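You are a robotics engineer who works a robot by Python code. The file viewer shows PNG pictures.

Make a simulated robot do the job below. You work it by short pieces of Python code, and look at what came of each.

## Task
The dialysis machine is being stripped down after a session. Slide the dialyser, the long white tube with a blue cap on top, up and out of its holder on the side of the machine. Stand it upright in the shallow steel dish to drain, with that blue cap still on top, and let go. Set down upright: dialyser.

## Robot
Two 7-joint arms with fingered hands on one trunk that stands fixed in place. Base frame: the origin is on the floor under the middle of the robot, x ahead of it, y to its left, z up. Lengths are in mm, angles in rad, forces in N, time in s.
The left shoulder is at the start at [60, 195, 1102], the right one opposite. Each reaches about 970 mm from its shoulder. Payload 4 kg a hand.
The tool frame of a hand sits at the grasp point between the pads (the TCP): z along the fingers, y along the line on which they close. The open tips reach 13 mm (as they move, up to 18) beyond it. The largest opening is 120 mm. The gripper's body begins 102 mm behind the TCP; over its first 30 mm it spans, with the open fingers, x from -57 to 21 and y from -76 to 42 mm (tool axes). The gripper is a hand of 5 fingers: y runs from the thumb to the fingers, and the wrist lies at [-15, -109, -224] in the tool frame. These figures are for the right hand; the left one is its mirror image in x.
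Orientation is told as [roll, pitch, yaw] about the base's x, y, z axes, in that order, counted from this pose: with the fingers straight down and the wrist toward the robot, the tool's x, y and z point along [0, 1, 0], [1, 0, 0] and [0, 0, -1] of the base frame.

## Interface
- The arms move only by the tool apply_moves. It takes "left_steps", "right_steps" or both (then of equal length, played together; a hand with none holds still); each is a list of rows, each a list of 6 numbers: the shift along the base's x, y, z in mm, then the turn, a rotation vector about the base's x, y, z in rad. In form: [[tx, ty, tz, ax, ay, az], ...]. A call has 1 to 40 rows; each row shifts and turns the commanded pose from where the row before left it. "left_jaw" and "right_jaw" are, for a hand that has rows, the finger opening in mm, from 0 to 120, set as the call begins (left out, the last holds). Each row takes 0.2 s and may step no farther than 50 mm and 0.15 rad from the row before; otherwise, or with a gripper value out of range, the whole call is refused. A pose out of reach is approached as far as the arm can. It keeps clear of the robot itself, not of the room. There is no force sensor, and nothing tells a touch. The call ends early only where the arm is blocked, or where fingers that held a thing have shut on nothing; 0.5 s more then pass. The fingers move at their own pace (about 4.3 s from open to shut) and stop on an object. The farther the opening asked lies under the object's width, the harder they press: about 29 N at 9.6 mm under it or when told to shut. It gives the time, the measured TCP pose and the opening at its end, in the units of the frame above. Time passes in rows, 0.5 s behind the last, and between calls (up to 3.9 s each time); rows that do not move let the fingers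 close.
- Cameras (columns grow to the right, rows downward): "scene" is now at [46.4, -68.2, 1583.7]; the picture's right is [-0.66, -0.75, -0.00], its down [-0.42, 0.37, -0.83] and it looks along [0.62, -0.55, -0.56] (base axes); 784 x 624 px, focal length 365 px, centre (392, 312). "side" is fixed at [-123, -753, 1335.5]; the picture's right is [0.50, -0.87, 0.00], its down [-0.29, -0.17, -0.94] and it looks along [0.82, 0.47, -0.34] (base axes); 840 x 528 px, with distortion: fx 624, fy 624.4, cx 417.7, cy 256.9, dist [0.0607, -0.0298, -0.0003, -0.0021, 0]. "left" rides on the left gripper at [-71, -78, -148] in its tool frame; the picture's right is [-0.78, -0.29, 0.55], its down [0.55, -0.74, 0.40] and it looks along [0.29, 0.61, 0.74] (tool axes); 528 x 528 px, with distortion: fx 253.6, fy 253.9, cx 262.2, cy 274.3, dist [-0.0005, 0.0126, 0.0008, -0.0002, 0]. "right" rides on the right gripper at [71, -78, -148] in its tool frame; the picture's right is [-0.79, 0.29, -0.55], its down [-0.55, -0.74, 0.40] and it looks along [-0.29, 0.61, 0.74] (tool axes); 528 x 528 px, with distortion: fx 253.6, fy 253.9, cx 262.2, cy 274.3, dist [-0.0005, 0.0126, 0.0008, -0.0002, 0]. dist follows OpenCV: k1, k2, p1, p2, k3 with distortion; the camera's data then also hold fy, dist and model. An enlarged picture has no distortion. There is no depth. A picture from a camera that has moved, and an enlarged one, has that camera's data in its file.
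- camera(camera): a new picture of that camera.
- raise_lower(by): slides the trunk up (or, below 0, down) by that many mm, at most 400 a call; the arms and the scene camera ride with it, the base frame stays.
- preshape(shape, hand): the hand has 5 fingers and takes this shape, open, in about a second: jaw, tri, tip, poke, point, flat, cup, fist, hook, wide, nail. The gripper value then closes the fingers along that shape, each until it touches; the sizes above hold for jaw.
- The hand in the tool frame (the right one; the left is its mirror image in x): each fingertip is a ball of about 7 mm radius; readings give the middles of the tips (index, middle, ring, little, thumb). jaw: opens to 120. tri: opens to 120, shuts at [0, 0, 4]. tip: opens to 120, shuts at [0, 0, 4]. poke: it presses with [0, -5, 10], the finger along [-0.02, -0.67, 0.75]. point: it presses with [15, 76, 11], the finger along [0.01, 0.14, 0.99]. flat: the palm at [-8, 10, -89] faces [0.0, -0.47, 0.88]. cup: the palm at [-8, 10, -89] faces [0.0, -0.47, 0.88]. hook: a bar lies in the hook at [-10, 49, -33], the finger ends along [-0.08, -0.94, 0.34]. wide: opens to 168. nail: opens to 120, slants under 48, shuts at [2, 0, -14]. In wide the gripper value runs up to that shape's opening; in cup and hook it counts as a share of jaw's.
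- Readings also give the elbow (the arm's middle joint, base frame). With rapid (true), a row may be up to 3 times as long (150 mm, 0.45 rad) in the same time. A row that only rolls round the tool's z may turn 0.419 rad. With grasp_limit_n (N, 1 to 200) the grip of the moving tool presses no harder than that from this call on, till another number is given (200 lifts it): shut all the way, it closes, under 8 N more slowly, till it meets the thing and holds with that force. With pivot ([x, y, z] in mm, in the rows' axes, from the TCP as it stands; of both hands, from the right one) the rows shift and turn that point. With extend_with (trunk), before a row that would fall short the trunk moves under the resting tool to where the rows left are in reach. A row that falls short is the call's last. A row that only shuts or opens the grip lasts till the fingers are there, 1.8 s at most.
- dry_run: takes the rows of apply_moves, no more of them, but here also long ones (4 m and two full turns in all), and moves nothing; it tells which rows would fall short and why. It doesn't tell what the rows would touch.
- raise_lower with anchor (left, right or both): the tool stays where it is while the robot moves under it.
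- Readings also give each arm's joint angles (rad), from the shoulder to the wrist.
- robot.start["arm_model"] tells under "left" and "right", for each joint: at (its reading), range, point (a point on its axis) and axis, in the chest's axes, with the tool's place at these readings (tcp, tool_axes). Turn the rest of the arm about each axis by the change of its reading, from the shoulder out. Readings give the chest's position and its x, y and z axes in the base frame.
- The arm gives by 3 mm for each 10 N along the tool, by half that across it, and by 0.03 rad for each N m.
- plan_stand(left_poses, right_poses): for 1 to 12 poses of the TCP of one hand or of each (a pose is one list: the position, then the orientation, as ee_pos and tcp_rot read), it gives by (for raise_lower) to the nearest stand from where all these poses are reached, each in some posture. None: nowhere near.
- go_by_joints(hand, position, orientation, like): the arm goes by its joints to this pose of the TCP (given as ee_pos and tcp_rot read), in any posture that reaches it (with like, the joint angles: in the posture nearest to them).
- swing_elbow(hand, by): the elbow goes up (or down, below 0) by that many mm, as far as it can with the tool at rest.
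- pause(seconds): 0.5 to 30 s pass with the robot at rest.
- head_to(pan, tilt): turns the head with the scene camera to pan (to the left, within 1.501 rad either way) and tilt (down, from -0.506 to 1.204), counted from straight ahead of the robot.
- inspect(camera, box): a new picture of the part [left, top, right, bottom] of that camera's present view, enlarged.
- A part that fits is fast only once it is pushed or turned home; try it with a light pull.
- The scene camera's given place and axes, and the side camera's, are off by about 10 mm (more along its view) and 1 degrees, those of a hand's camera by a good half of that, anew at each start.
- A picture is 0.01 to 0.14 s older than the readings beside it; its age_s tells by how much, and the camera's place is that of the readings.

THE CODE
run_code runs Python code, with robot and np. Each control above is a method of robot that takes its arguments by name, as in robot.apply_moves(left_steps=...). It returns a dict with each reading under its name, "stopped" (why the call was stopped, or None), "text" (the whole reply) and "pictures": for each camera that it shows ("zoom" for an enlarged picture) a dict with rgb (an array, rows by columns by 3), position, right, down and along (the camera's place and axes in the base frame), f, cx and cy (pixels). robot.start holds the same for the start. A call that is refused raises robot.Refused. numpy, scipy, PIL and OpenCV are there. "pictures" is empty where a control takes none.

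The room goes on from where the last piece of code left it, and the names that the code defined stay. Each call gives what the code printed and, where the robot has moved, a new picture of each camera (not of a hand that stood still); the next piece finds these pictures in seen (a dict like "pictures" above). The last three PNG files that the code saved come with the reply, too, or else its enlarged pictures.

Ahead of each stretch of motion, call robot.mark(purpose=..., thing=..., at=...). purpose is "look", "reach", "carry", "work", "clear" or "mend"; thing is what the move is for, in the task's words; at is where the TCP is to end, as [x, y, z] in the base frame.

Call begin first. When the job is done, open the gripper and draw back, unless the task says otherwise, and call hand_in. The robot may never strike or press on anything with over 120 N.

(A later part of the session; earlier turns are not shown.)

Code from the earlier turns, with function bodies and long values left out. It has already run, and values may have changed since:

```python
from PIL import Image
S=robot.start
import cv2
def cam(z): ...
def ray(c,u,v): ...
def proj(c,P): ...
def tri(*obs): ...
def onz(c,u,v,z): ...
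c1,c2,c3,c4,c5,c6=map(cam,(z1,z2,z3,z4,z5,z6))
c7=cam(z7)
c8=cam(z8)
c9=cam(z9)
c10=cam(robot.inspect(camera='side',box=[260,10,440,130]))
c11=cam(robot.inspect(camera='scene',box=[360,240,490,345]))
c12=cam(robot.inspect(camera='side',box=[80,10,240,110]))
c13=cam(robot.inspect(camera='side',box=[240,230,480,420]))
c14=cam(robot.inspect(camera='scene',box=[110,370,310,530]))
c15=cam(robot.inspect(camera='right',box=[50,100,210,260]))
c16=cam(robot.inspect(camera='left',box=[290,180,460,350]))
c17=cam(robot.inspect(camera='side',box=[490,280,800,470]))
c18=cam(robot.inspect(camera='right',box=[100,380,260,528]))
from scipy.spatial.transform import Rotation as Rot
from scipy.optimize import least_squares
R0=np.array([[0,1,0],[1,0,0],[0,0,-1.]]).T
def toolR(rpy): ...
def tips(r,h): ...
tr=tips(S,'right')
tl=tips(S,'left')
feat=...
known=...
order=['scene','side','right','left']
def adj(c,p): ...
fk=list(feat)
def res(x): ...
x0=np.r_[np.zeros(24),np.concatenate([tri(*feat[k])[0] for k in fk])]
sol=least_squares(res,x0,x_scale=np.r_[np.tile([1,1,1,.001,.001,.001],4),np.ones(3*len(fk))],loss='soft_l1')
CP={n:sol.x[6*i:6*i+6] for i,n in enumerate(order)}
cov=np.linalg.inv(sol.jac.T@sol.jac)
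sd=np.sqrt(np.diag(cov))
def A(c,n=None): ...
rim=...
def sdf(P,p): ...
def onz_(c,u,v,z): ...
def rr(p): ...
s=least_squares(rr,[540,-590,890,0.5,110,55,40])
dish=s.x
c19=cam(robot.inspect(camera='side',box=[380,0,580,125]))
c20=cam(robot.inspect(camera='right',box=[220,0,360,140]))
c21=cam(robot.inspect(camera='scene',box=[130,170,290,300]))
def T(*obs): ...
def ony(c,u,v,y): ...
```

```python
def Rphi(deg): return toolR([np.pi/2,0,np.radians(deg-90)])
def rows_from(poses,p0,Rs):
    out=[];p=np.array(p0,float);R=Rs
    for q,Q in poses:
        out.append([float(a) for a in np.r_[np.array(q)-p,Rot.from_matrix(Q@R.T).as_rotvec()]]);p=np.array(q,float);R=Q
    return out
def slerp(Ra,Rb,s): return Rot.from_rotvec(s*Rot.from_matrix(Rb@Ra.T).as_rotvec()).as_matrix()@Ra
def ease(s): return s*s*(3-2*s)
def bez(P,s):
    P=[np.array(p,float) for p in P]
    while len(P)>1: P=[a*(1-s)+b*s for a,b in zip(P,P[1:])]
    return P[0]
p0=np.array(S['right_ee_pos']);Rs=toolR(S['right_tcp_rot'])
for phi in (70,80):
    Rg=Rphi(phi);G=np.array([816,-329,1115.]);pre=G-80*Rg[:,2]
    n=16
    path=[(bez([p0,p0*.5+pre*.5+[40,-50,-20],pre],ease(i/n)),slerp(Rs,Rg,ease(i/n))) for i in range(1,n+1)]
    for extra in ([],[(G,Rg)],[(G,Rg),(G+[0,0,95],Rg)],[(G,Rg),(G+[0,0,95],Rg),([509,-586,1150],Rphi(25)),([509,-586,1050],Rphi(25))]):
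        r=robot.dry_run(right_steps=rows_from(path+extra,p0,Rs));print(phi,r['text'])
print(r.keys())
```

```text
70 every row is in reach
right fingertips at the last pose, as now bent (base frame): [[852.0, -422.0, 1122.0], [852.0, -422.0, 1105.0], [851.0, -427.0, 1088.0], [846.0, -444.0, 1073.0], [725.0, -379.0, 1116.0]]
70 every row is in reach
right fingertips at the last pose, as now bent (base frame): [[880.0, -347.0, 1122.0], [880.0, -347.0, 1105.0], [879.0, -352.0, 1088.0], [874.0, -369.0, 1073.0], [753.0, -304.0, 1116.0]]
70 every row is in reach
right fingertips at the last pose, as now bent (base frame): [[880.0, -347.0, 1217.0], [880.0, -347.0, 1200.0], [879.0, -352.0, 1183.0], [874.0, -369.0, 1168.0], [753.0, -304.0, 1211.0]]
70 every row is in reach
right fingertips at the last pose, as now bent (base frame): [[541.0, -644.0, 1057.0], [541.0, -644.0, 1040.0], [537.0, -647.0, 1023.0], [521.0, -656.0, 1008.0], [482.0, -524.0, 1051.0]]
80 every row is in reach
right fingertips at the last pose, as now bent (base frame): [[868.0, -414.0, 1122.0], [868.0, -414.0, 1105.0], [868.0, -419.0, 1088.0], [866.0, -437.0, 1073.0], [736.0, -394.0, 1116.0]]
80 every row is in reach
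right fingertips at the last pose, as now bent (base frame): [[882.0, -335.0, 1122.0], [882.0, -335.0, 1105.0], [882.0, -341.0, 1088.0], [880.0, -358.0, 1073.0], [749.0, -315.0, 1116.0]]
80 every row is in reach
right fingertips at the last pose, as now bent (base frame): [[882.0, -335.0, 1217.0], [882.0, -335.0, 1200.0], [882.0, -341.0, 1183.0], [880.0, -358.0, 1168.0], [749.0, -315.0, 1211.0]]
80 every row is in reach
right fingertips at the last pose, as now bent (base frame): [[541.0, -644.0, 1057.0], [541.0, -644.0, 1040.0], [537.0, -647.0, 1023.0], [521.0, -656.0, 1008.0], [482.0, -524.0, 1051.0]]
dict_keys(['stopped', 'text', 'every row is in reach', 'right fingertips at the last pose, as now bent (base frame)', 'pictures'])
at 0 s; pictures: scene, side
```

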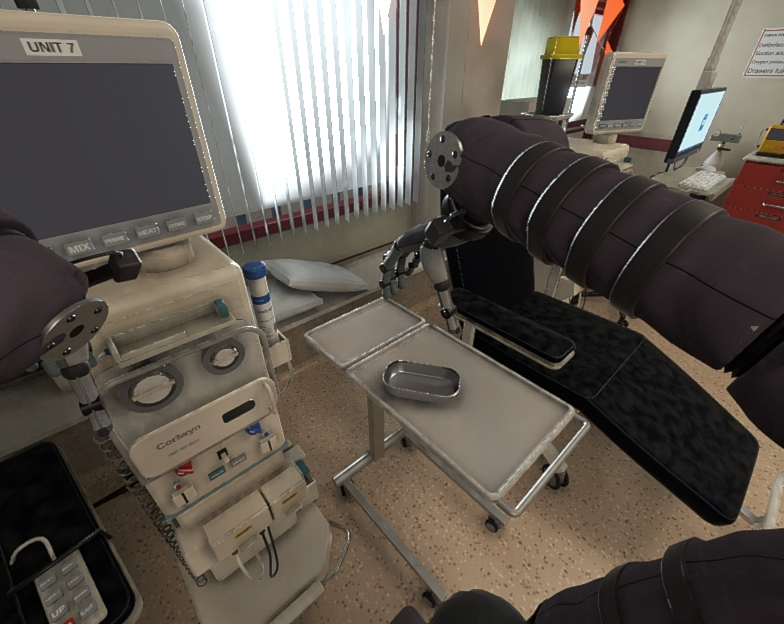

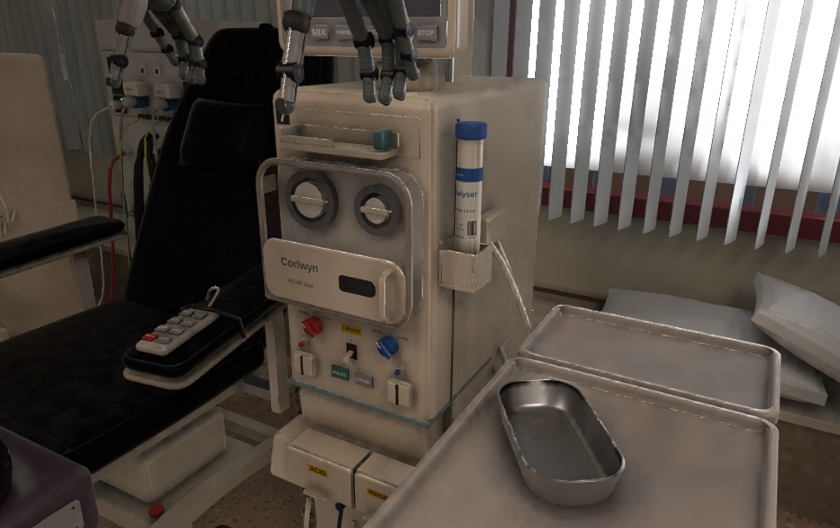

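```python
Rg=Rphi(75);G=np.array([816,-329,1118.]);pre=G-75*Rg[:,2]
n=18
path=[(bez([p0,p0*.5+pre*.5+[60,-60,-25],pre],ease(i/n)),slerp(Rs,Rg,ease(i/n))) for i in range(1,n+1)]
rows=rows_from(path,p0,Rs)
print(np.linalg.norm(np.array(rows)[:,:3],axis=1).max(),np.linalg.norm(np.array(rows)[:,3:],axis=1).max())
d=robot.dry_run(right_steps=rows);print(d['text'])
if 'every row is in reach' in d['text']:
    robot.mark(purpose='reach',thing='dialyser',at=[float(a) for a in G])
    r=robot.apply_moves(right_steps=rows,right_jaw=80)
    cmd_p,cmd_R=path[-1]
    print(r['text'],cmd_p)
```

```text
40.598962198747664 0.1317965578785804
every row is in reach
right fingertips at the last pose, as now bent (base frame): [[862.0, -414.0, 1125.0], [862.0, -414.0, 1108.0], [861.0, -419.0, 1091.0], [858.0, -436.0, 1076.0], [732.0, -382.0, 1119.0]]
time_s: 5.0
left_ee_pos: [489.5, -7.2, 1271.9]
left_tcp_rot: [0.001, 0.002, 0.0]
left_opening: 119.8
left_shape: jaw
left_fingertips: [[-6.3, 67.3, 4.6], [10.3, 66.5, 4.9], [27.3, 68.0, 0.0], [42.9, 69.0, -17.7], [-0.7, -67.2, 1.8]]
left_joint angles: [-0.59, 0.124, 0.311, 1.792, -0.815, 1.168, 1.087]
left_elbow: [116.8, 261.5, 1444.9]
right_ee_pos: [796.1, -400.1, 1119.9]
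right_tcp_rot: [1.567, 0.007, -0.26]
right_opening: 81.2
right_shape: jaw
right_fingertips: [[5.3, 46.8, 4.9], [-11.2, 47.0, 5.0], [-27.2, 47.9, 0.0], [-42.6, 51.7, -15.1], [0.0, -48.4, 4.6]]
right_joint angles: [0.529, 1.052, -0.072, 0.452, 1.374, 1.22, -0.126]
right_elbow: [338.6, -400.3, 1178.6]
right joints allow a turn about the tool's z of: [0.524, -0.349]
trunk travel left (down, up): [-524.0, 66.0]
chest position: [2.1, -1.4, 1101.6]
chest axes: [[1.0, 0.0, -0.002], [0.0, 1.0, 0.0012], [0.002, -0.0012, 1.0]]
head pan, tilt: [-0.728, 0.597] [ 796.5886 -401.4444 1118.    ]
at 5 s; pictures: scene, right, side
```

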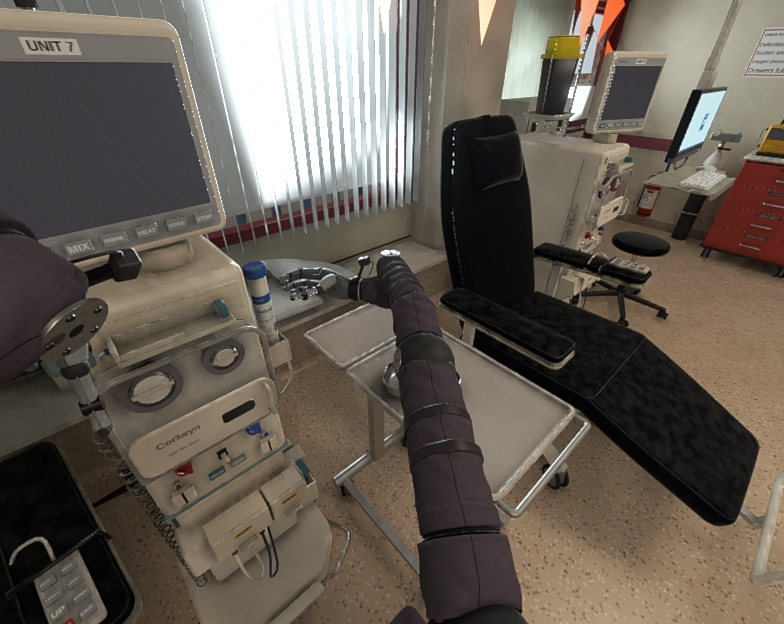

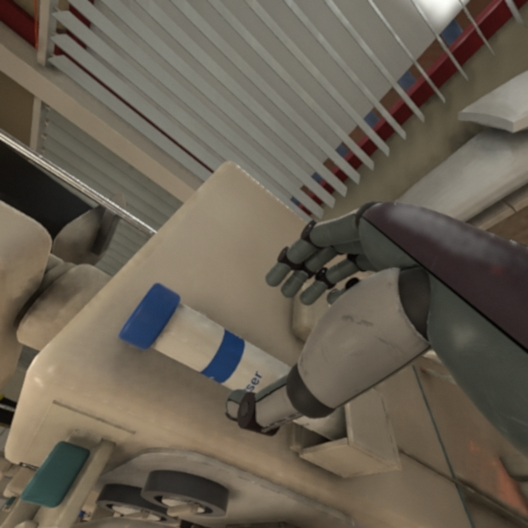

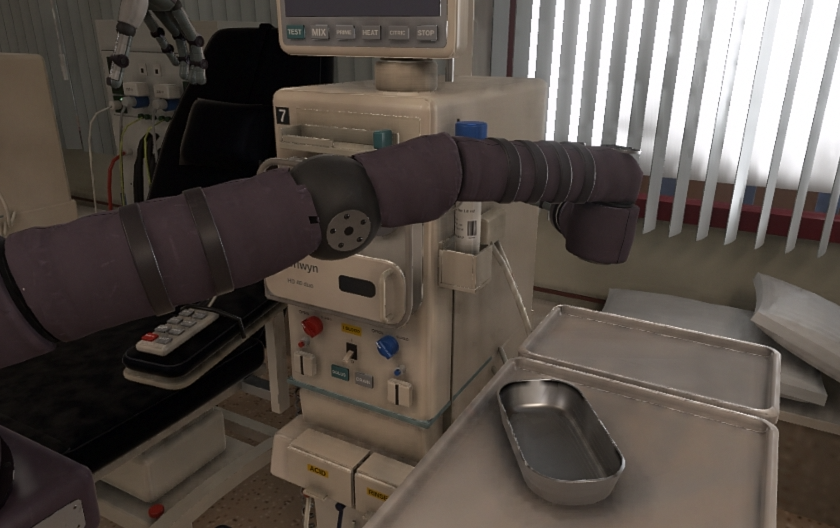

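```python
def Cm(c): return np.stack([c['right'],c['down'],c['along']],1)
def A2(c,n,CPx=None):
    CPx=CPx or CP
    M=Cm(c)@np.linalg.inv(Cm(S['pictures'][n]))
    p=CPx[n];return adj(c,np.r_[M@p[:3],M@p[3:]])
r1=r
d1=cam(robot.inspect(camera='right',box=[105,250,305,450]));d1['name']='right'
d2=cam(robot.inspect(camera='right',box=[270,350,420,500]));d2['name']='right'
d3=cam(robot.inspect(camera='scene',box=[225,240,365,350]));d3['name']='scene'
def circ(c,rad,n=60): 
    t=np.linspace(0,2*np.pi,n);return np.array(c)+np.stack([rad*np.cos(t),rad*np.sin(t),0*t],1)
def overlay(c,fn,curves=(),pts=()):
    im=np.ascontiguousarray(c['rgb'].copy());a=A2(c,c['name'])
    for cu in curves:
        for q in proj(a,cu): cv2.circle(im,tuple(int(round(x)) for x in q),1,(255,0,0),-1)
    for P in pts:
        q=proj(a,P)[0];cv2.circle(im,tuple(int(round(x)) for x in q),2,(0,255,0),-1)
    Image.fromarray(im).save(fn)
cu=[circ([816,-329,1195],26),circ([816,-329,1171],26),circ([816,-329,1100],21.5)]
pp=list(tips(r,'right'))+[sol.x[24+3*j:27+3*j] for j in range(1,5)]
overlay(d1,'o1.png',cu,pp);overlay(d2,'o2.png',cu,pp);overlay(d3,'o3.png',cu,pp)
```

```text
at 5 s; pictures: o1.png, o2.png, o3.png
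```

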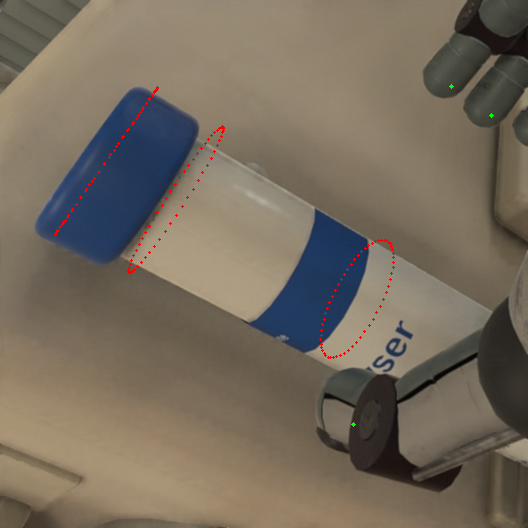

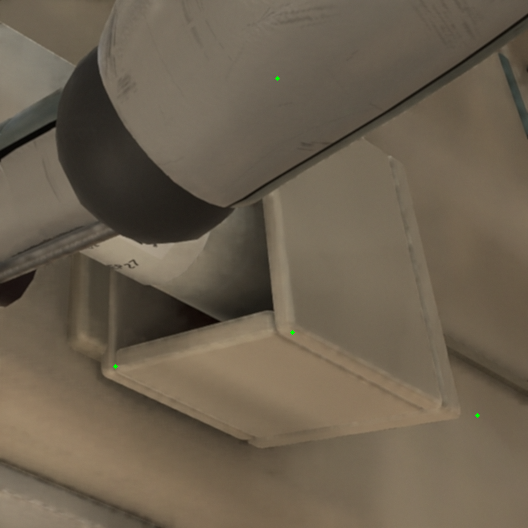

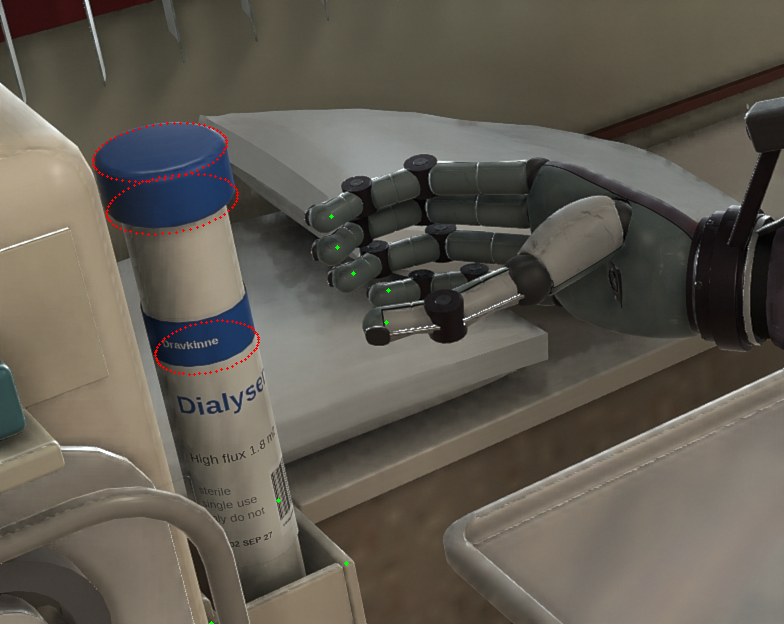

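```python
feat['cap'].append((d1,84,160))
feat['h_fot'].append((d2,275,330));feat['h_fob'].append((d2,461,414));feat['h_fit'].append((d2,104,373))
known+=[(d1,445,75,tips(r1,'right')[0]),(d1,486,105,tips(r1,'right')[1]),(d3,323,216,tips(r1,'right')[0]),(d3,329,248,tips(r1,'right')[1]),(d3,346,276,tips(r1,'right')[2])]
def bundle():
    fk=list(feat)
    def res(x):
        cp={n:x[6*i:6*i+6] for i,n in enumerate(order)};r=[]
        for j,k in enumerate(fk):
            P=x[24+3*j:27+3*j]
            for c,u,v in feat[k]:
                dist=np.linalg.norm(P-c['position'])
                r+=list((proj(A2(c,c['name'],cp),P)[0]-[u,v])/c['f']/np.hypot(0.001,0.8/dist))
        for c,u,v,P in known:
            dist=np.linalg.norm(P-c['position'])
            r+=list((proj(A2(c,c['name'],cp),P)[0]-[u,v])/c['f']*dist/1.5)
        for n in order:
            s=1 if n in('scene','side') else .6
            r+=list(cp[n][:3]/(8*s))+list(cp[n][3:]/(0.012*s))
        return np.array(r)
    x0=np.r_[np.zeros(24),np.concatenate([tri(*feat[k])[0] for k in fk])]
    sol=least_squares(res,x0,x_scale=np.r_[np.tile([1,1,1,.001,.001,.001],4),np.ones(3*len(fk))],loss='soft_l1')
    sd=np.sqrt(np.diag(np.linalg.inv(sol.jac.T@sol.jac)))
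    for j,k in enumerate(fk): print(k,sol.x[24+3*j:27+3*j].round(1),sd[24+3*j:27+3*j].round(1))
    print(np.abs(sol.fun).max(),sol.fun.std())
    return {n:sol.x[6*i:6*i+6] for i,n in enumerate(order)},{k:sol.x[24+3*j:27+3*j] for j,k in enumerate(fk)}
CP,F=bundle();print(CP)
s=least_squares(rr,[540,-590,890,0.5,110,55,40]);dish=s.x;print(dish,s.fun.std())
edges=[(c2,364,110),(c2,430,110),(c2,361,190),(c2,426,190),(c2,358,340),(c2,421,340),(c1,292,190),(c1,376,175),(c1,332,350),(c1,410,335),(d1,315,208),(d1,368,240),(d1,248,321),(d1,305,353),(d1,200,140),(d1,124,257)]
def axfit(edges,z0,x0):
    def f(p):
        a=np.array([p[2],p[3],1]);a/=np.linalg.norm(a);c0=np.array([p[0],p[1],z0]);o_=[]
        for c,u,v in edges:
            o,d=ray(A2(c,c['name']),u,v);n=np.cross(d,a);n/=np.linalg.norm(n);o_.append(abs((o-c0)@n)-p[4])
        return o_
    s=least_squares(f,x0,x_scale=[1,1,.01,.01,1]);return s.x,s.fun.round(1)
print(axfit(edges,1118,[816,-329,0,0,21]))
```

```text
cap [ 809.1 -330.1 1199.4] [1.4 0.9 0.8]
h_fot [ 776.1 -358.2  991.5] [1.6 1.  1.4]
h_fob [ 777.7 -361.3  921.8] [1.6 1.1 1.6]
h_fit [ 777.2 -293.6  990. ] [1.7 1.3 1.5]
h_bot [ 846.7 -359.8  987. ] [4.2 1.5 2.9]
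red [732.9 -13.7 758.7] [2.5 2.1 2.8]
blue [ 732.9 -233.8  757.6] [2.3 1.5 2.6]
bolus [743.9 -94.9 712.8] [2.5 2.  3. ]
drain [ 743.1 -152.   712.7] [2.5 1.8 3. ]
win [ 690.5 -180.5  930.2] [1.9 1.3 1.9]
o [687.7 -39.8 947.9] [2.5 1.7 2.6]
t1 [ 892.7 -484.5  867.8] [4.  1.7 3.3]
t2 [ 676.4 -485.6  863.5] [2.9 1.5 2.6]
t3 [ 897.4 -799.9  864.5] [5.1 2.6 3.4]
t4 [ 672.7 -800.4  864.6] [3.9 2.3 3.1]
2.024027698111446 0.6315436090744729
{'scene': array([-0.7185,  4.5952, -5.5403, -0.0034, -0.0009, -0.0068]), 'side': array([ 3.3181,  2.3324, -6.6629,  0.0033, -0.0087, -0.0095]), 'right': array([-2.3053,  3.8817, -1.7239,  0.0025,  0.0089,  0.0039]), 'left': array([-1.3481, -1.7625,  9.7153, -0.0094, -0.0012, -0.001 ])}
[ 506.5784 -586.3341  903.4219    0.6009   98.7536   53.3132   39.109 ] 0.7760566183581117
(array([ 810.701 , -330.027 ,    0.0027,   -0.0022,   21.0209]), array([ 0. ,  0.4,  0.6, -0.1,  0.1,  0.5,  0. ,  0.2,  0. , -0.1, -0.2, -0.3, -0.5,  0.1, -0.4, -0.4]))
at 5 s; pictures: none, as the robot has not moved
```

```python
G=np.array([810.7,-330.0,1118.])-3*Rg[:,2]
n=6
path=[(cmd_p+(G-cmd_p)*ease(i/n),Rg) for i in range(1,n+1)]
robot.mark(purpose='reach',thing='dialyser',at=[float(a) for a in G])
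r=robot.apply_moves(right_steps=rows_from(path,cmd_p,cmd_R));cmd_p,cmd_R=path[-1]
print(r['stopped'],r['right_ee_pos'],r['right_tcp_rot'],G)
if r['stopped'] is None and np.linalg.norm(np.array(r['right_ee_pos'])-G)<4:
    r=robot.apply_moves(right_steps=[[0]*6],right_jaw=32)
    print(r['text'])
    e1=cam(robot.inspect(camera='scene',box=[215,240,355,350]));e1['name']='scene'
```

```text
None [808.3, -333.4, 1119.8] [1.567, 0.007, -0.26] [ 809.9235 -332.8978 1118.    ]
time_s: 8.4
left_ee_pos: [489.7, -7.2, 1271.9]
left_tcp_rot: [0.001, 0.002, 0.0]
left_opening: 119.8
left_shape: jaw
left_fingertips: [[-6.3, 67.3, 4.6], [10.3, 66.5, 4.9], [27.3, 68.0, 0.0], [42.9, 69.0, -17.7], [-0.7, -67.2, 1.8]]
left_joint angles: [-0.59, 0.124, 0.311, 1.792, -0.815, 1.168, 1.087]
left_elbow: [116.8, 261.5, 1444.9]
right_ee_pos: [808.9, -334.1, 1119.6]
right_tcp_rot: [1.567, 0.005, -0.258]
right_opening: 39.4
right_shape: jaw
right_fingertips: [[6.4, 26.2, 5.1], [-12.3, 26.8, 4.5], [-28.6, 27.1, -0.2], [-42.9, 20.8, -15.0], [1.4, -33.5, 3.5]]
right_joint angles: [0.449, 0.949, -0.035, 0.71, 1.401, 1.098, -0.271]
right_elbow: [337.3, -379.3, 1219.7]
right joints allow a turn about the tool's z of: [0.873, -0.698]
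trunk travel left (down, up): [-524.0, 66.0]
chest position: [2.4, -1.3, 1101.6]
chest axes: [[1.0, 0.0, -0.0022], [0.0, 1.0, 0.0011], [0.0022, -0.0011, 1.0]]
head pan, tilt: [-0.728, 0.597]
at 8 s; pictures: scene, right, side, 040_zoom.png
```

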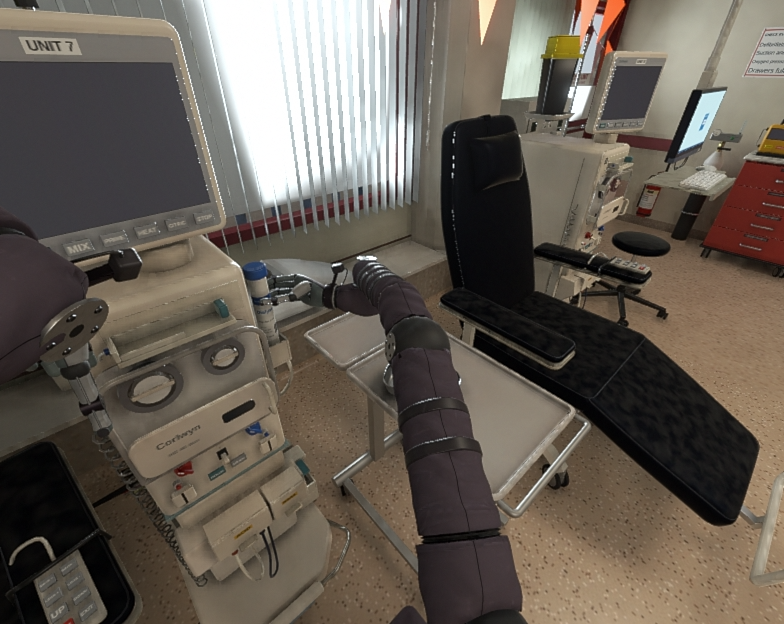

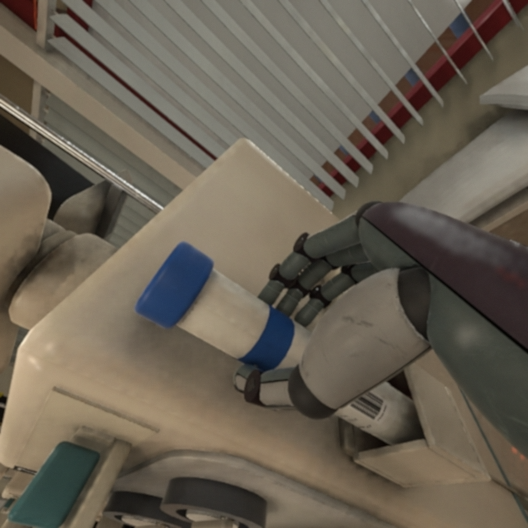

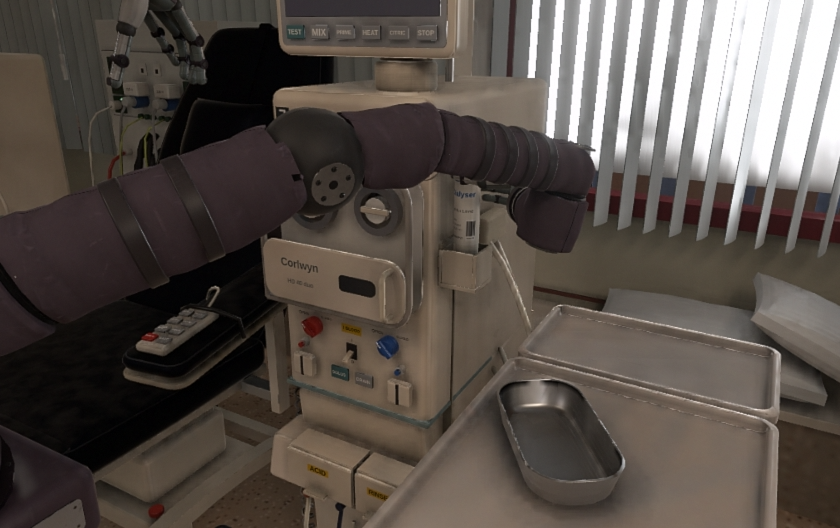

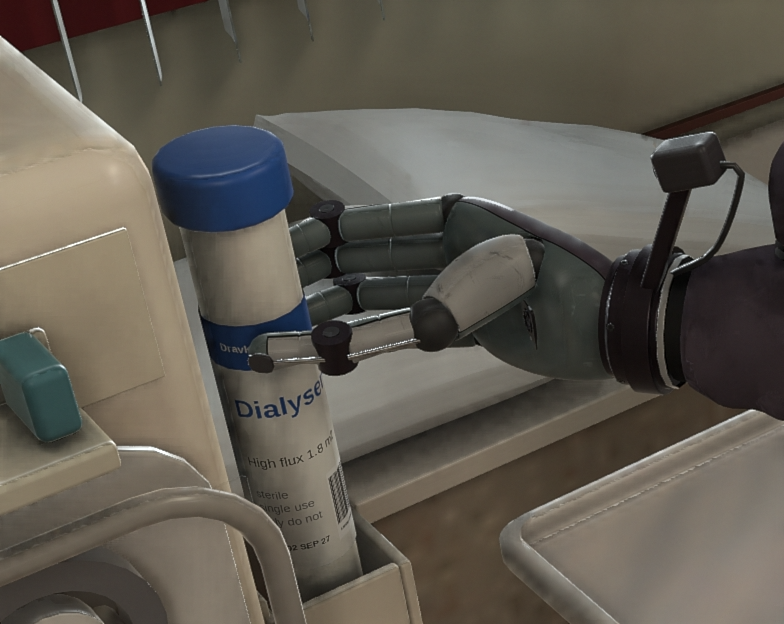

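```python
rg=r
g0=cam(robot.inspect(camera='right',box=[120,180,460,520]));g0['name']='right'
L=G+[0,0,92]
n=9
path=[(cmd_p+(L-cmd_p)*ease(i/n),Rg) for i in range(1,n+1)]
robot.mark(purpose='carry',thing='dialyser',at=[float(a) for a in L])
r=robot.apply_moves(right_steps=rows_from(path,cmd_p,cmd_R));cmd_p,cmd_R=path[-1]
print(r['text'])
g1=cam(robot.inspect(camera='right',box=[120,180,460,520]));g1['name']='right'
e2=cam(robot.inspect(camera='scene',box=[200,210,360,370]));e2['name']='scene'
e3=cam(robot.inspect(camera='side',box=[400,140,560,300]));e3['name']='side'
```

```text
time_s: 10.6
left_ee_pos: [489.6, -7.3, 1271.9]
left_tcp_rot: [0.001, 0.002, 0.0]
left_opening: 119.8
left_shape: jaw
left_fingertips: [[-6.3, 67.3, 4.6], [10.3, 66.5, 4.9], [27.3, 68.0, 0.0], [42.9, 69.0, -17.7], [-0.7, -67.2, 1.8]]
left_joint angles: [-0.59, 0.124, 0.311, 1.792, -0.815, 1.168, 1.087]
left_elbow: [116.8, 261.5, 1444.9]
right_ee_pos: [808.7, -331.7, 1210.9]
right_tcp_rot: [1.566, 0.009, -0.258]
right_opening: 39.4
right_shape: jaw
right_fingertips: [[6.0, 24.3, 5.2], [-10.5, 26.1, 5.2], [-28.6, 27.1, -0.2], [-42.9, 19.8, -16.3], [1.0, -34.3, 4.1]]
right_joint angles: [0.387, 0.85, -0.054, 0.654, 1.326, 1.087, -0.086]
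right_elbow: [325.3, -370.0, 1254.4]
right joints allow a turn about the tool's z of: [0.698, -0.698]
trunk travel left (down, up): [-524.0, 66.0]
chest position: [2.3, -1.3, 1101.6]
chest axes: [[1.0, 0.0, -0.0021], [0.0, 1.0, 0.0011], [0.0021, -0.0011, 1.0]]
head pan, tilt: [-0.728, 0.597]
at 11 s; pictures: scene, right, side, 044_zoom.png, 045_zoom.png, 046_zoom.png
```

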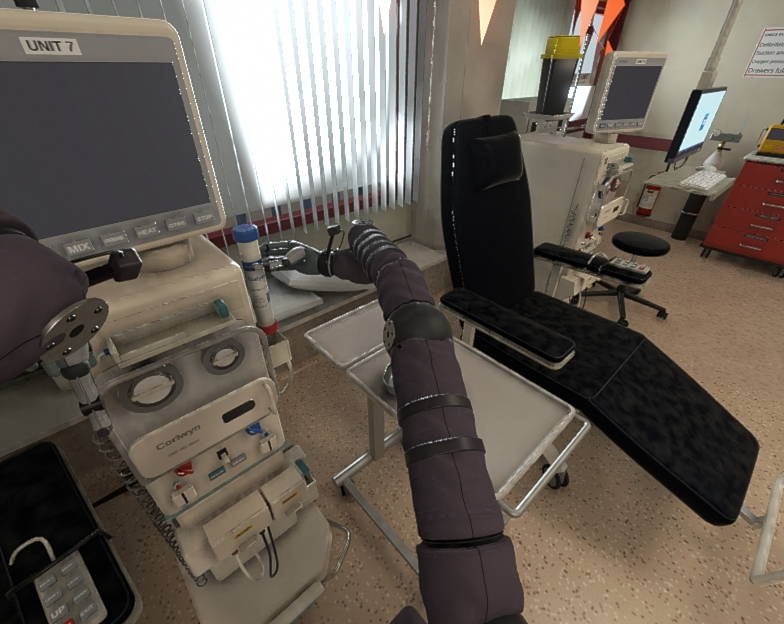

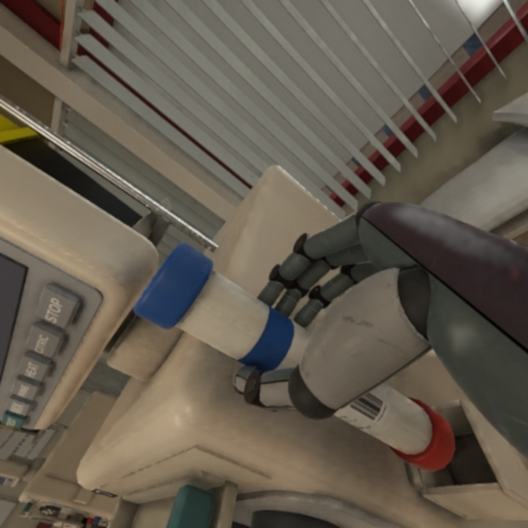

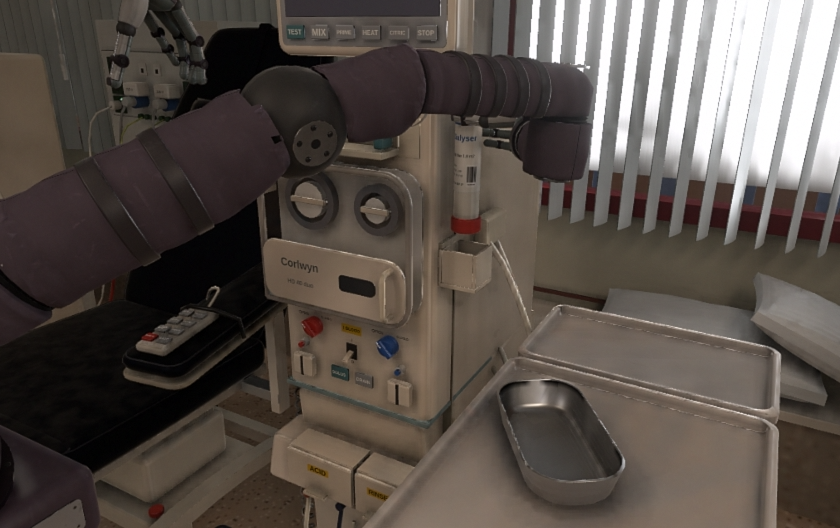

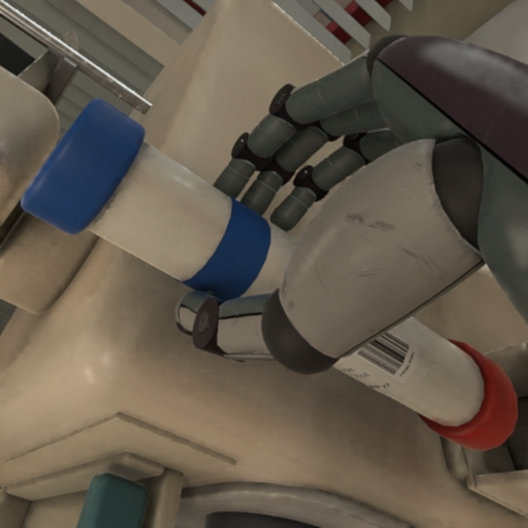

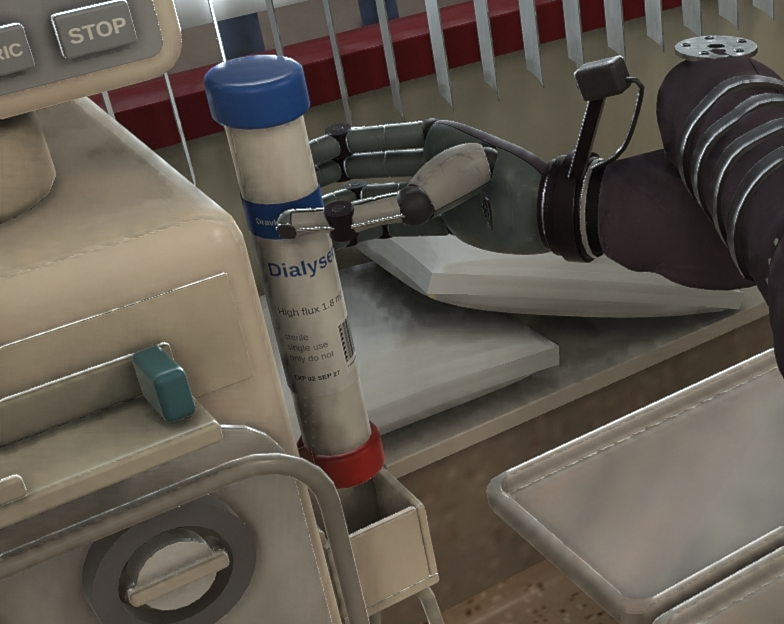

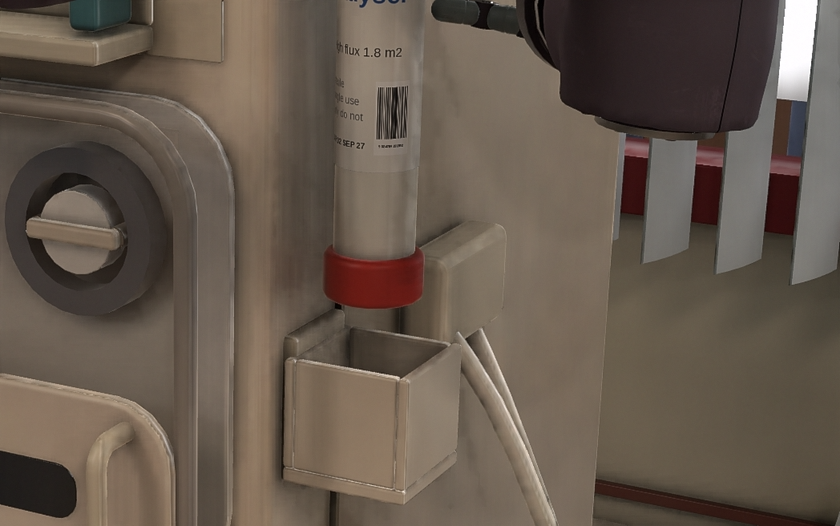

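```python
rl=r
ed=[(e3,340,20),(e3,423,20),(e3,333,240),(e3,416,240),(e2,227,135),(e2,305,122),(e2,301,430),(e2,368,415),(g1,145,144),(g1,233,198),(g1,90,231),(g1,185,284),(g1,420,322),(g1,450,340),(g1,345,373),(g1,420,414)]
ax,rs=axfit(ed,1210,[810,-329,0,0,21]);print(ax,rs)
a=np.array([ax[2],ax[3],1]);a/=np.linalg.norm(a)
Rt=toolR(r['right_tcp_rot']);print('axis in tool',Rt.T@a,'centre in tool',Rt.T@(np.array([ax[0],ax[1],1210])-r['right_ee_pos']))
def axp(z): return [ax[0]+ax[2]*(z-1210),ax[1]+ax[3]*(z-1210),z]
cu=[circ(axp(1290.5),23),circ(axp(1020.5),23),circ(axp(1044.5),25.5)]
def overlay(c,fn,curves=(),pts=()):
    im=np.ascontiguousarray(c['rgb'].copy());a=A2(c,c['name'])
    for cu in curves:
        for q in proj(a,cu): cv2.circle(im,tuple(int(round(x)) for x in q),1,(255,255,0),-1)
    for P in pts:
        q=proj(a,P)[0];cv2.circle(im,tuple(int(round(x)) for x in q),2,(0,255,0),-1)
    Image.fromarray(im).save(fn)
overlay(e3,'o1.png',cu);overlay(g1,'o2.png',cu)
def rrect(p,z,inset):
    cx,cy,_,th,a,b,r_=p;o=[]
    for sx,sy,t0 in((1,1,0),(-1,1,90),(-1,-1,180),(1,-1,270)):
        for t in np.radians(np.linspace(t0,t0+90,15)):
            x=sx*(a-r_)+(r_-inset)*np.cos(t);y=sy*(b-r_)+(r_-inset)*np.sin(t)
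            o.append([cx+x*np.cos(th)-y*np.sin(th),cy+x*np.sin(th)+y*np.cos(th),z])
    return np.array(o)
overlay(c6,'o3.png',[rrect(dish,dish[2],0),rrect(dish,864,5)],[[dish[0],dish[1],866]])
for phi in (20,35,50):
    H=np.array([506,-586,1090.]);Rp=Rphi(phi)
    print(phi,robot.dry_run(right_steps=rows_from([(cmd_p+[-60,-100,0],Rphi(70)),(H+[0,0,50],Rp),(H-[0,0,40],Rp),(H-[0,0,30]-100*Rp[:,2],Rp)],cmd_p,cmd_R))['text'].split('\n')[0])
```

```text
[ 806.439  -327.7977   -0.0019   -0.0012   20.9465] [-0.7 -0.4  0.4 -0.  -0.2 -0.2 -0.2 -0.4 -0.7  0.6 -0.2  0.1  0.1  0.9  0.5  0.4]
axis in tool [ 0.9999 -0.0105 -0.0065] centre in tool [-0.9133 -3.1736  3.2006]
20 every row is in reach
35 every row is in reach
50 every row is in reach
at 11 s; pictures: scene, side, o1.png, o2.png, o3.png
```

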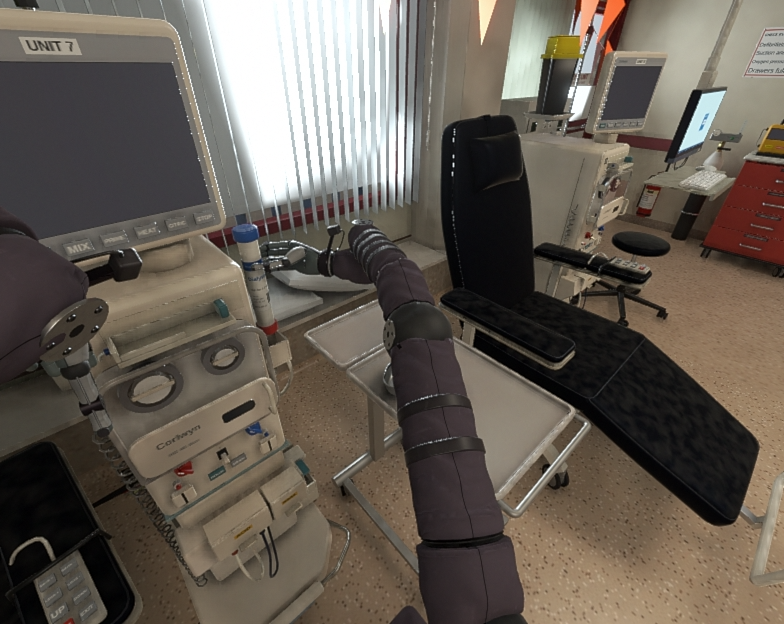

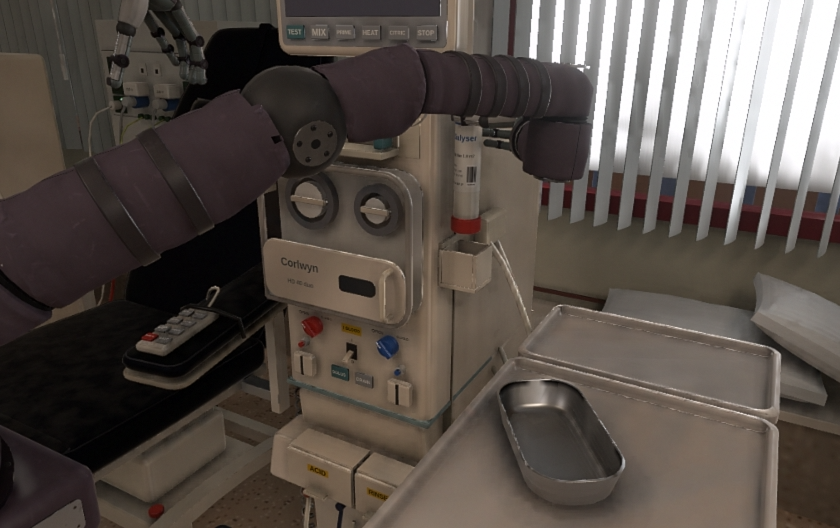

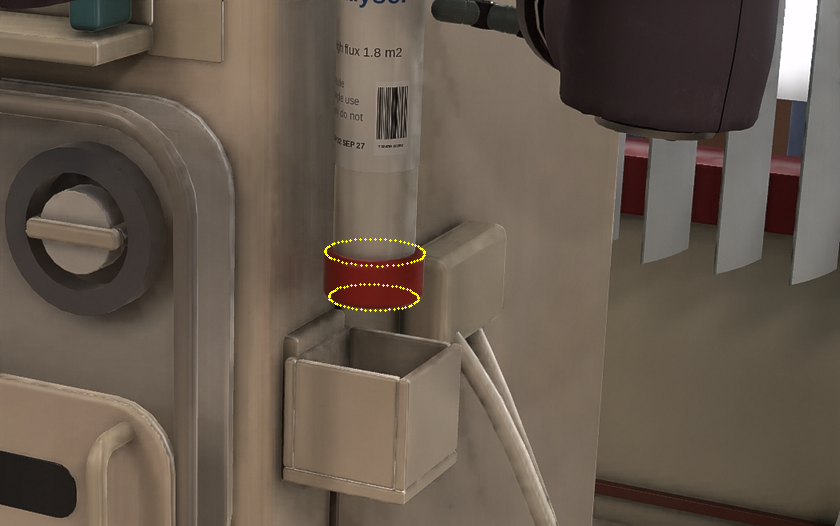

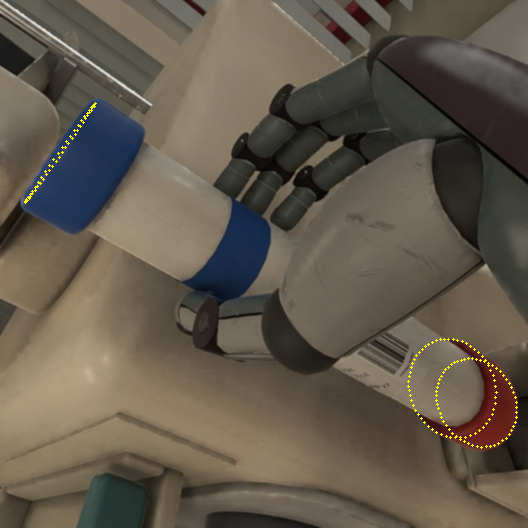

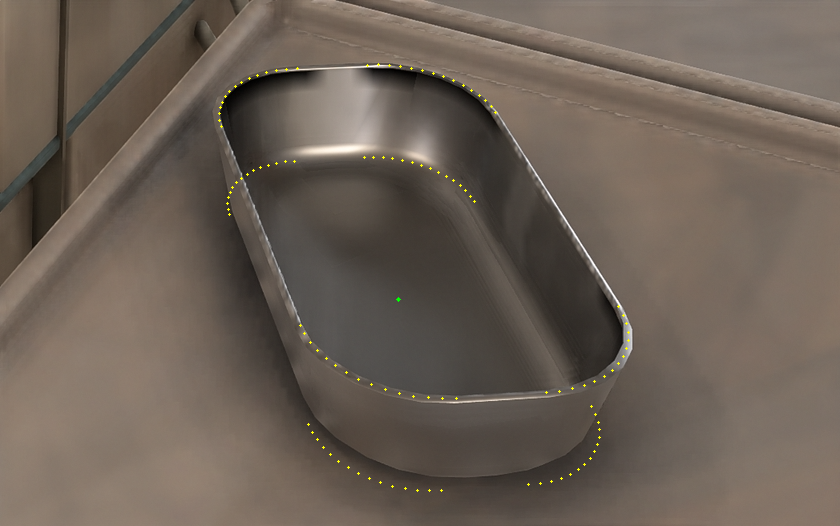

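```python
Rp=Rphi(40)
off=np.array([0,-3.0,3.2])
H=np.array([dish[0],dish[1],1072.])-Rp@off
n=22
P=[cmd_p,cmd_p+[-25,-130,10],[H[0]+30,H[1],1230],[H[0],H[1],1170],H]
path=[(bez(P,ease(i/n)),slerp(cmd_R,Rp,ease(min(1,max(0,(i-1)/(n-6)))))) for i in range(1,n+1)]
rows=rows_from(path,cmd_p,cmd_R)
print(np.array([p for p,_ in path]).round(0).tolist())
print(np.linalg.norm(np.array(rows)[:,:3],axis=1).max(),np.linalg.norm(np.array(rows)[:,3:],axis=1).max())
ok=all(p[2]>1115 or np.linalg.norm(p[:2]-H[:2])<8 for p,_ in path)
d=robot.dry_run(right_steps=rows);print(ok,d['text'])
if ok and 'every row is in reach' in d['text']:
    robot.mark(purpose='carry',thing='dialyser',at=[float(H[0]),float(H[1]),1055.])
    r=robot.apply_moves(right_steps=rows);cmd_p,cmd_R=path[-1]
    print(r['text'],cmd_p)
```

```text
[[809.0, -336.0, 1210.0], [807.0, -345.0, 1211.0], [802.0, -359.0, 1212.0], [792.0, -378.0, 1213.0], [777.0, -400.0, 1215.0], [757.0, -425.0, 1216.0], [731.0, -451.0, 1216.0], [701.0, -476.0, 1215.0], [669.0, -501.0, 1213.0], [637.0, -523.0, 1208.0], [606.0, -543.0, 1201.0], [579.0, -558.0, 1192.0], [556.0, -570.0, 1180.0], [538.0, -579.0, 1167.0], [525.0, -585.0, 1151.0], [516.0, -588.0, 1135.0], [511.0, -590.0, 1119.0], [508.0, -590.0, 1104.0], [507.0, -591.0, 1091.0], [506.0, -591.0, 1081.0], [506.0, -591.0, 1074.0], [506.0, -591.0, 1072.0]]
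40.59411276697794 0.05697034203897513
True every row is in reach
right fingertips at the last pose, as now bent (base frame): [[525.0, -606.0, 1079.0], [526.0, -607.0, 1062.0], [523.0, -611.0, 1045.0], [506.0, -616.0, 1030.0], [486.0, -561.0, 1074.0]]
time_s: 15.4
left_ee_pos: [489.6, -7.3, 1271.9]
left_tcp_rot: [0.001, 0.002, 0.0]
left_opening: 119.8
left_shape: jaw
left_fingertips: [[-6.3, 67.3, 4.6], [10.3, 66.5, 4.9], [27.3, 68.0, 0.0], [42.9, 69.0, -17.7], [-0.7, -67.2, 1.8]]
left_joint angles: [-0.588, 0.124, 0.309, 1.791, -0.815, 1.166, 1.086]
left_elbow: [119.1, 262.6, 1444.7]
right_ee_pos: [506.0, -589.2, 1074.2]
right_tcp_rot: [1.57, 0.005, -0.874]
right_opening: 39.5
right_shape: jaw
right_fingertips: [[6.0, 24.3, 5.2], [-11.5, 25.3, 4.1], [-28.1, 26.1, 0.8], [-43.3, 20.5, -14.6], [1.0, -34.3, 4.1]]
right_joint angles: [0.995, 0.442, -0.216, 1.614, 1.787, 1.309, -0.833]
right_elbow: [152.3, -445.3, 1333.6]
right joints allow a turn about the tool's z of: [2.269, -2.269]
trunk travel left (down, up): [-524.0, 66.0]
chest position: [0.7, -2.9, 1102.3]
chest axes: [[1.0, 0.0, -0.0012], [0.0, 1.0, 0.0016], [0.0012, -0.0016, 1.0]]
head pan, tilt: [-0.728, 0.597] [ 506.0555 -590.6891 1072.    ]
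at 15 s; pictures: scene, right, side
```

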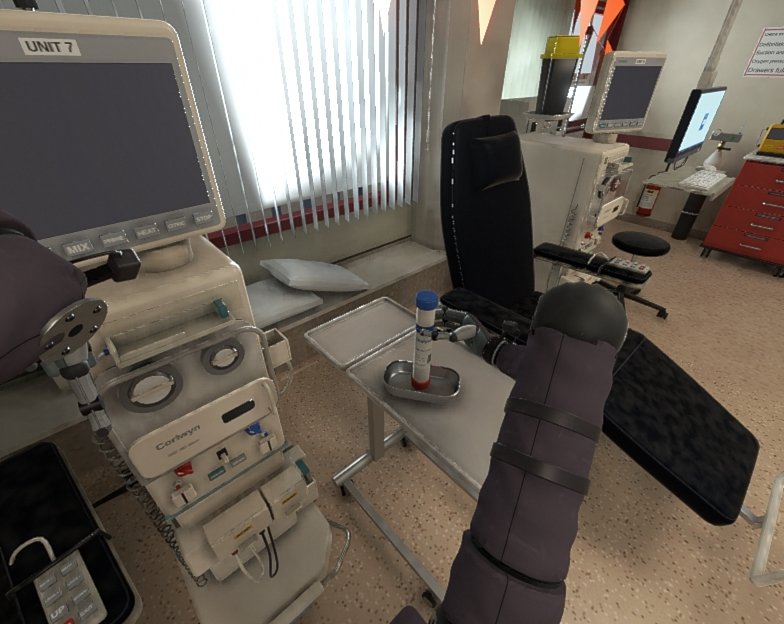

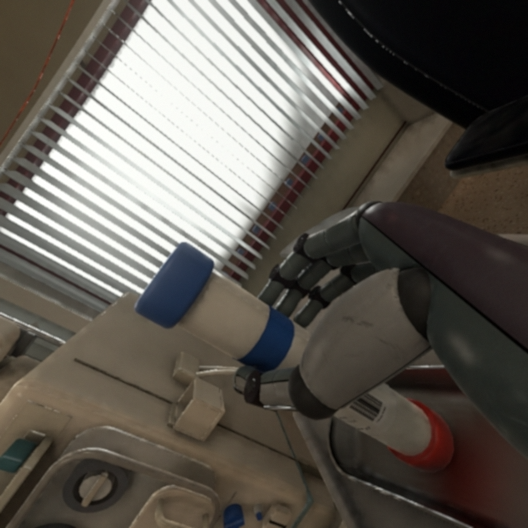

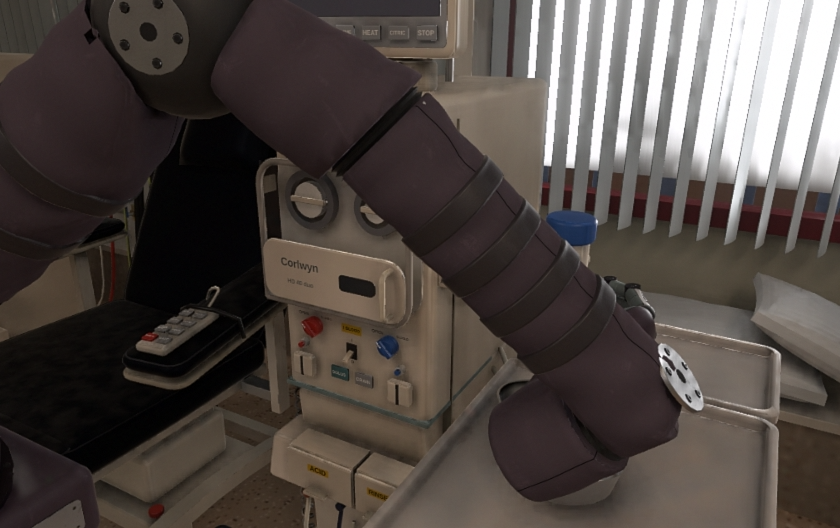

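```python
rh=r
g2=cam(robot.inspect(camera='right',box=[120,180,460,520]));g2['name']='right'
h1=cam(robot.inspect(camera='right',box=[290,300,528,528]));h1['name']='right'
h2=cam(robot.inspect(camera='scene',box=[350,280,500,410]));h2['name']='scene'
Rt=toolR(r['right_tcp_rot']);at=np.array([0.9999,-0.0105,-0.0065]);ct=np.array([0,-3.17,3.2])
print(Rt@at)
def tp(s): return np.array(r['right_ee_pos'])+Rt@(ct+s*at)
print(tp(-189.5))
cu=[circ(tp(79.6),23),circ(tp(-189.5),23),rrect(dish,dish[2],0)]
overlay(g2,'o1.png',cu);overlay(h1,'o2.png',cu,[F['t2'],F['t4']]);overlay(h2,'o3.png',cu,[F['t2'],F['t4']])
```

```text
[-0.0079  0.0006  0.9999]
[ 507.9175 -584.821   884.7238]
at 15 s; pictures: o1.png, o2.png, o3.png
```

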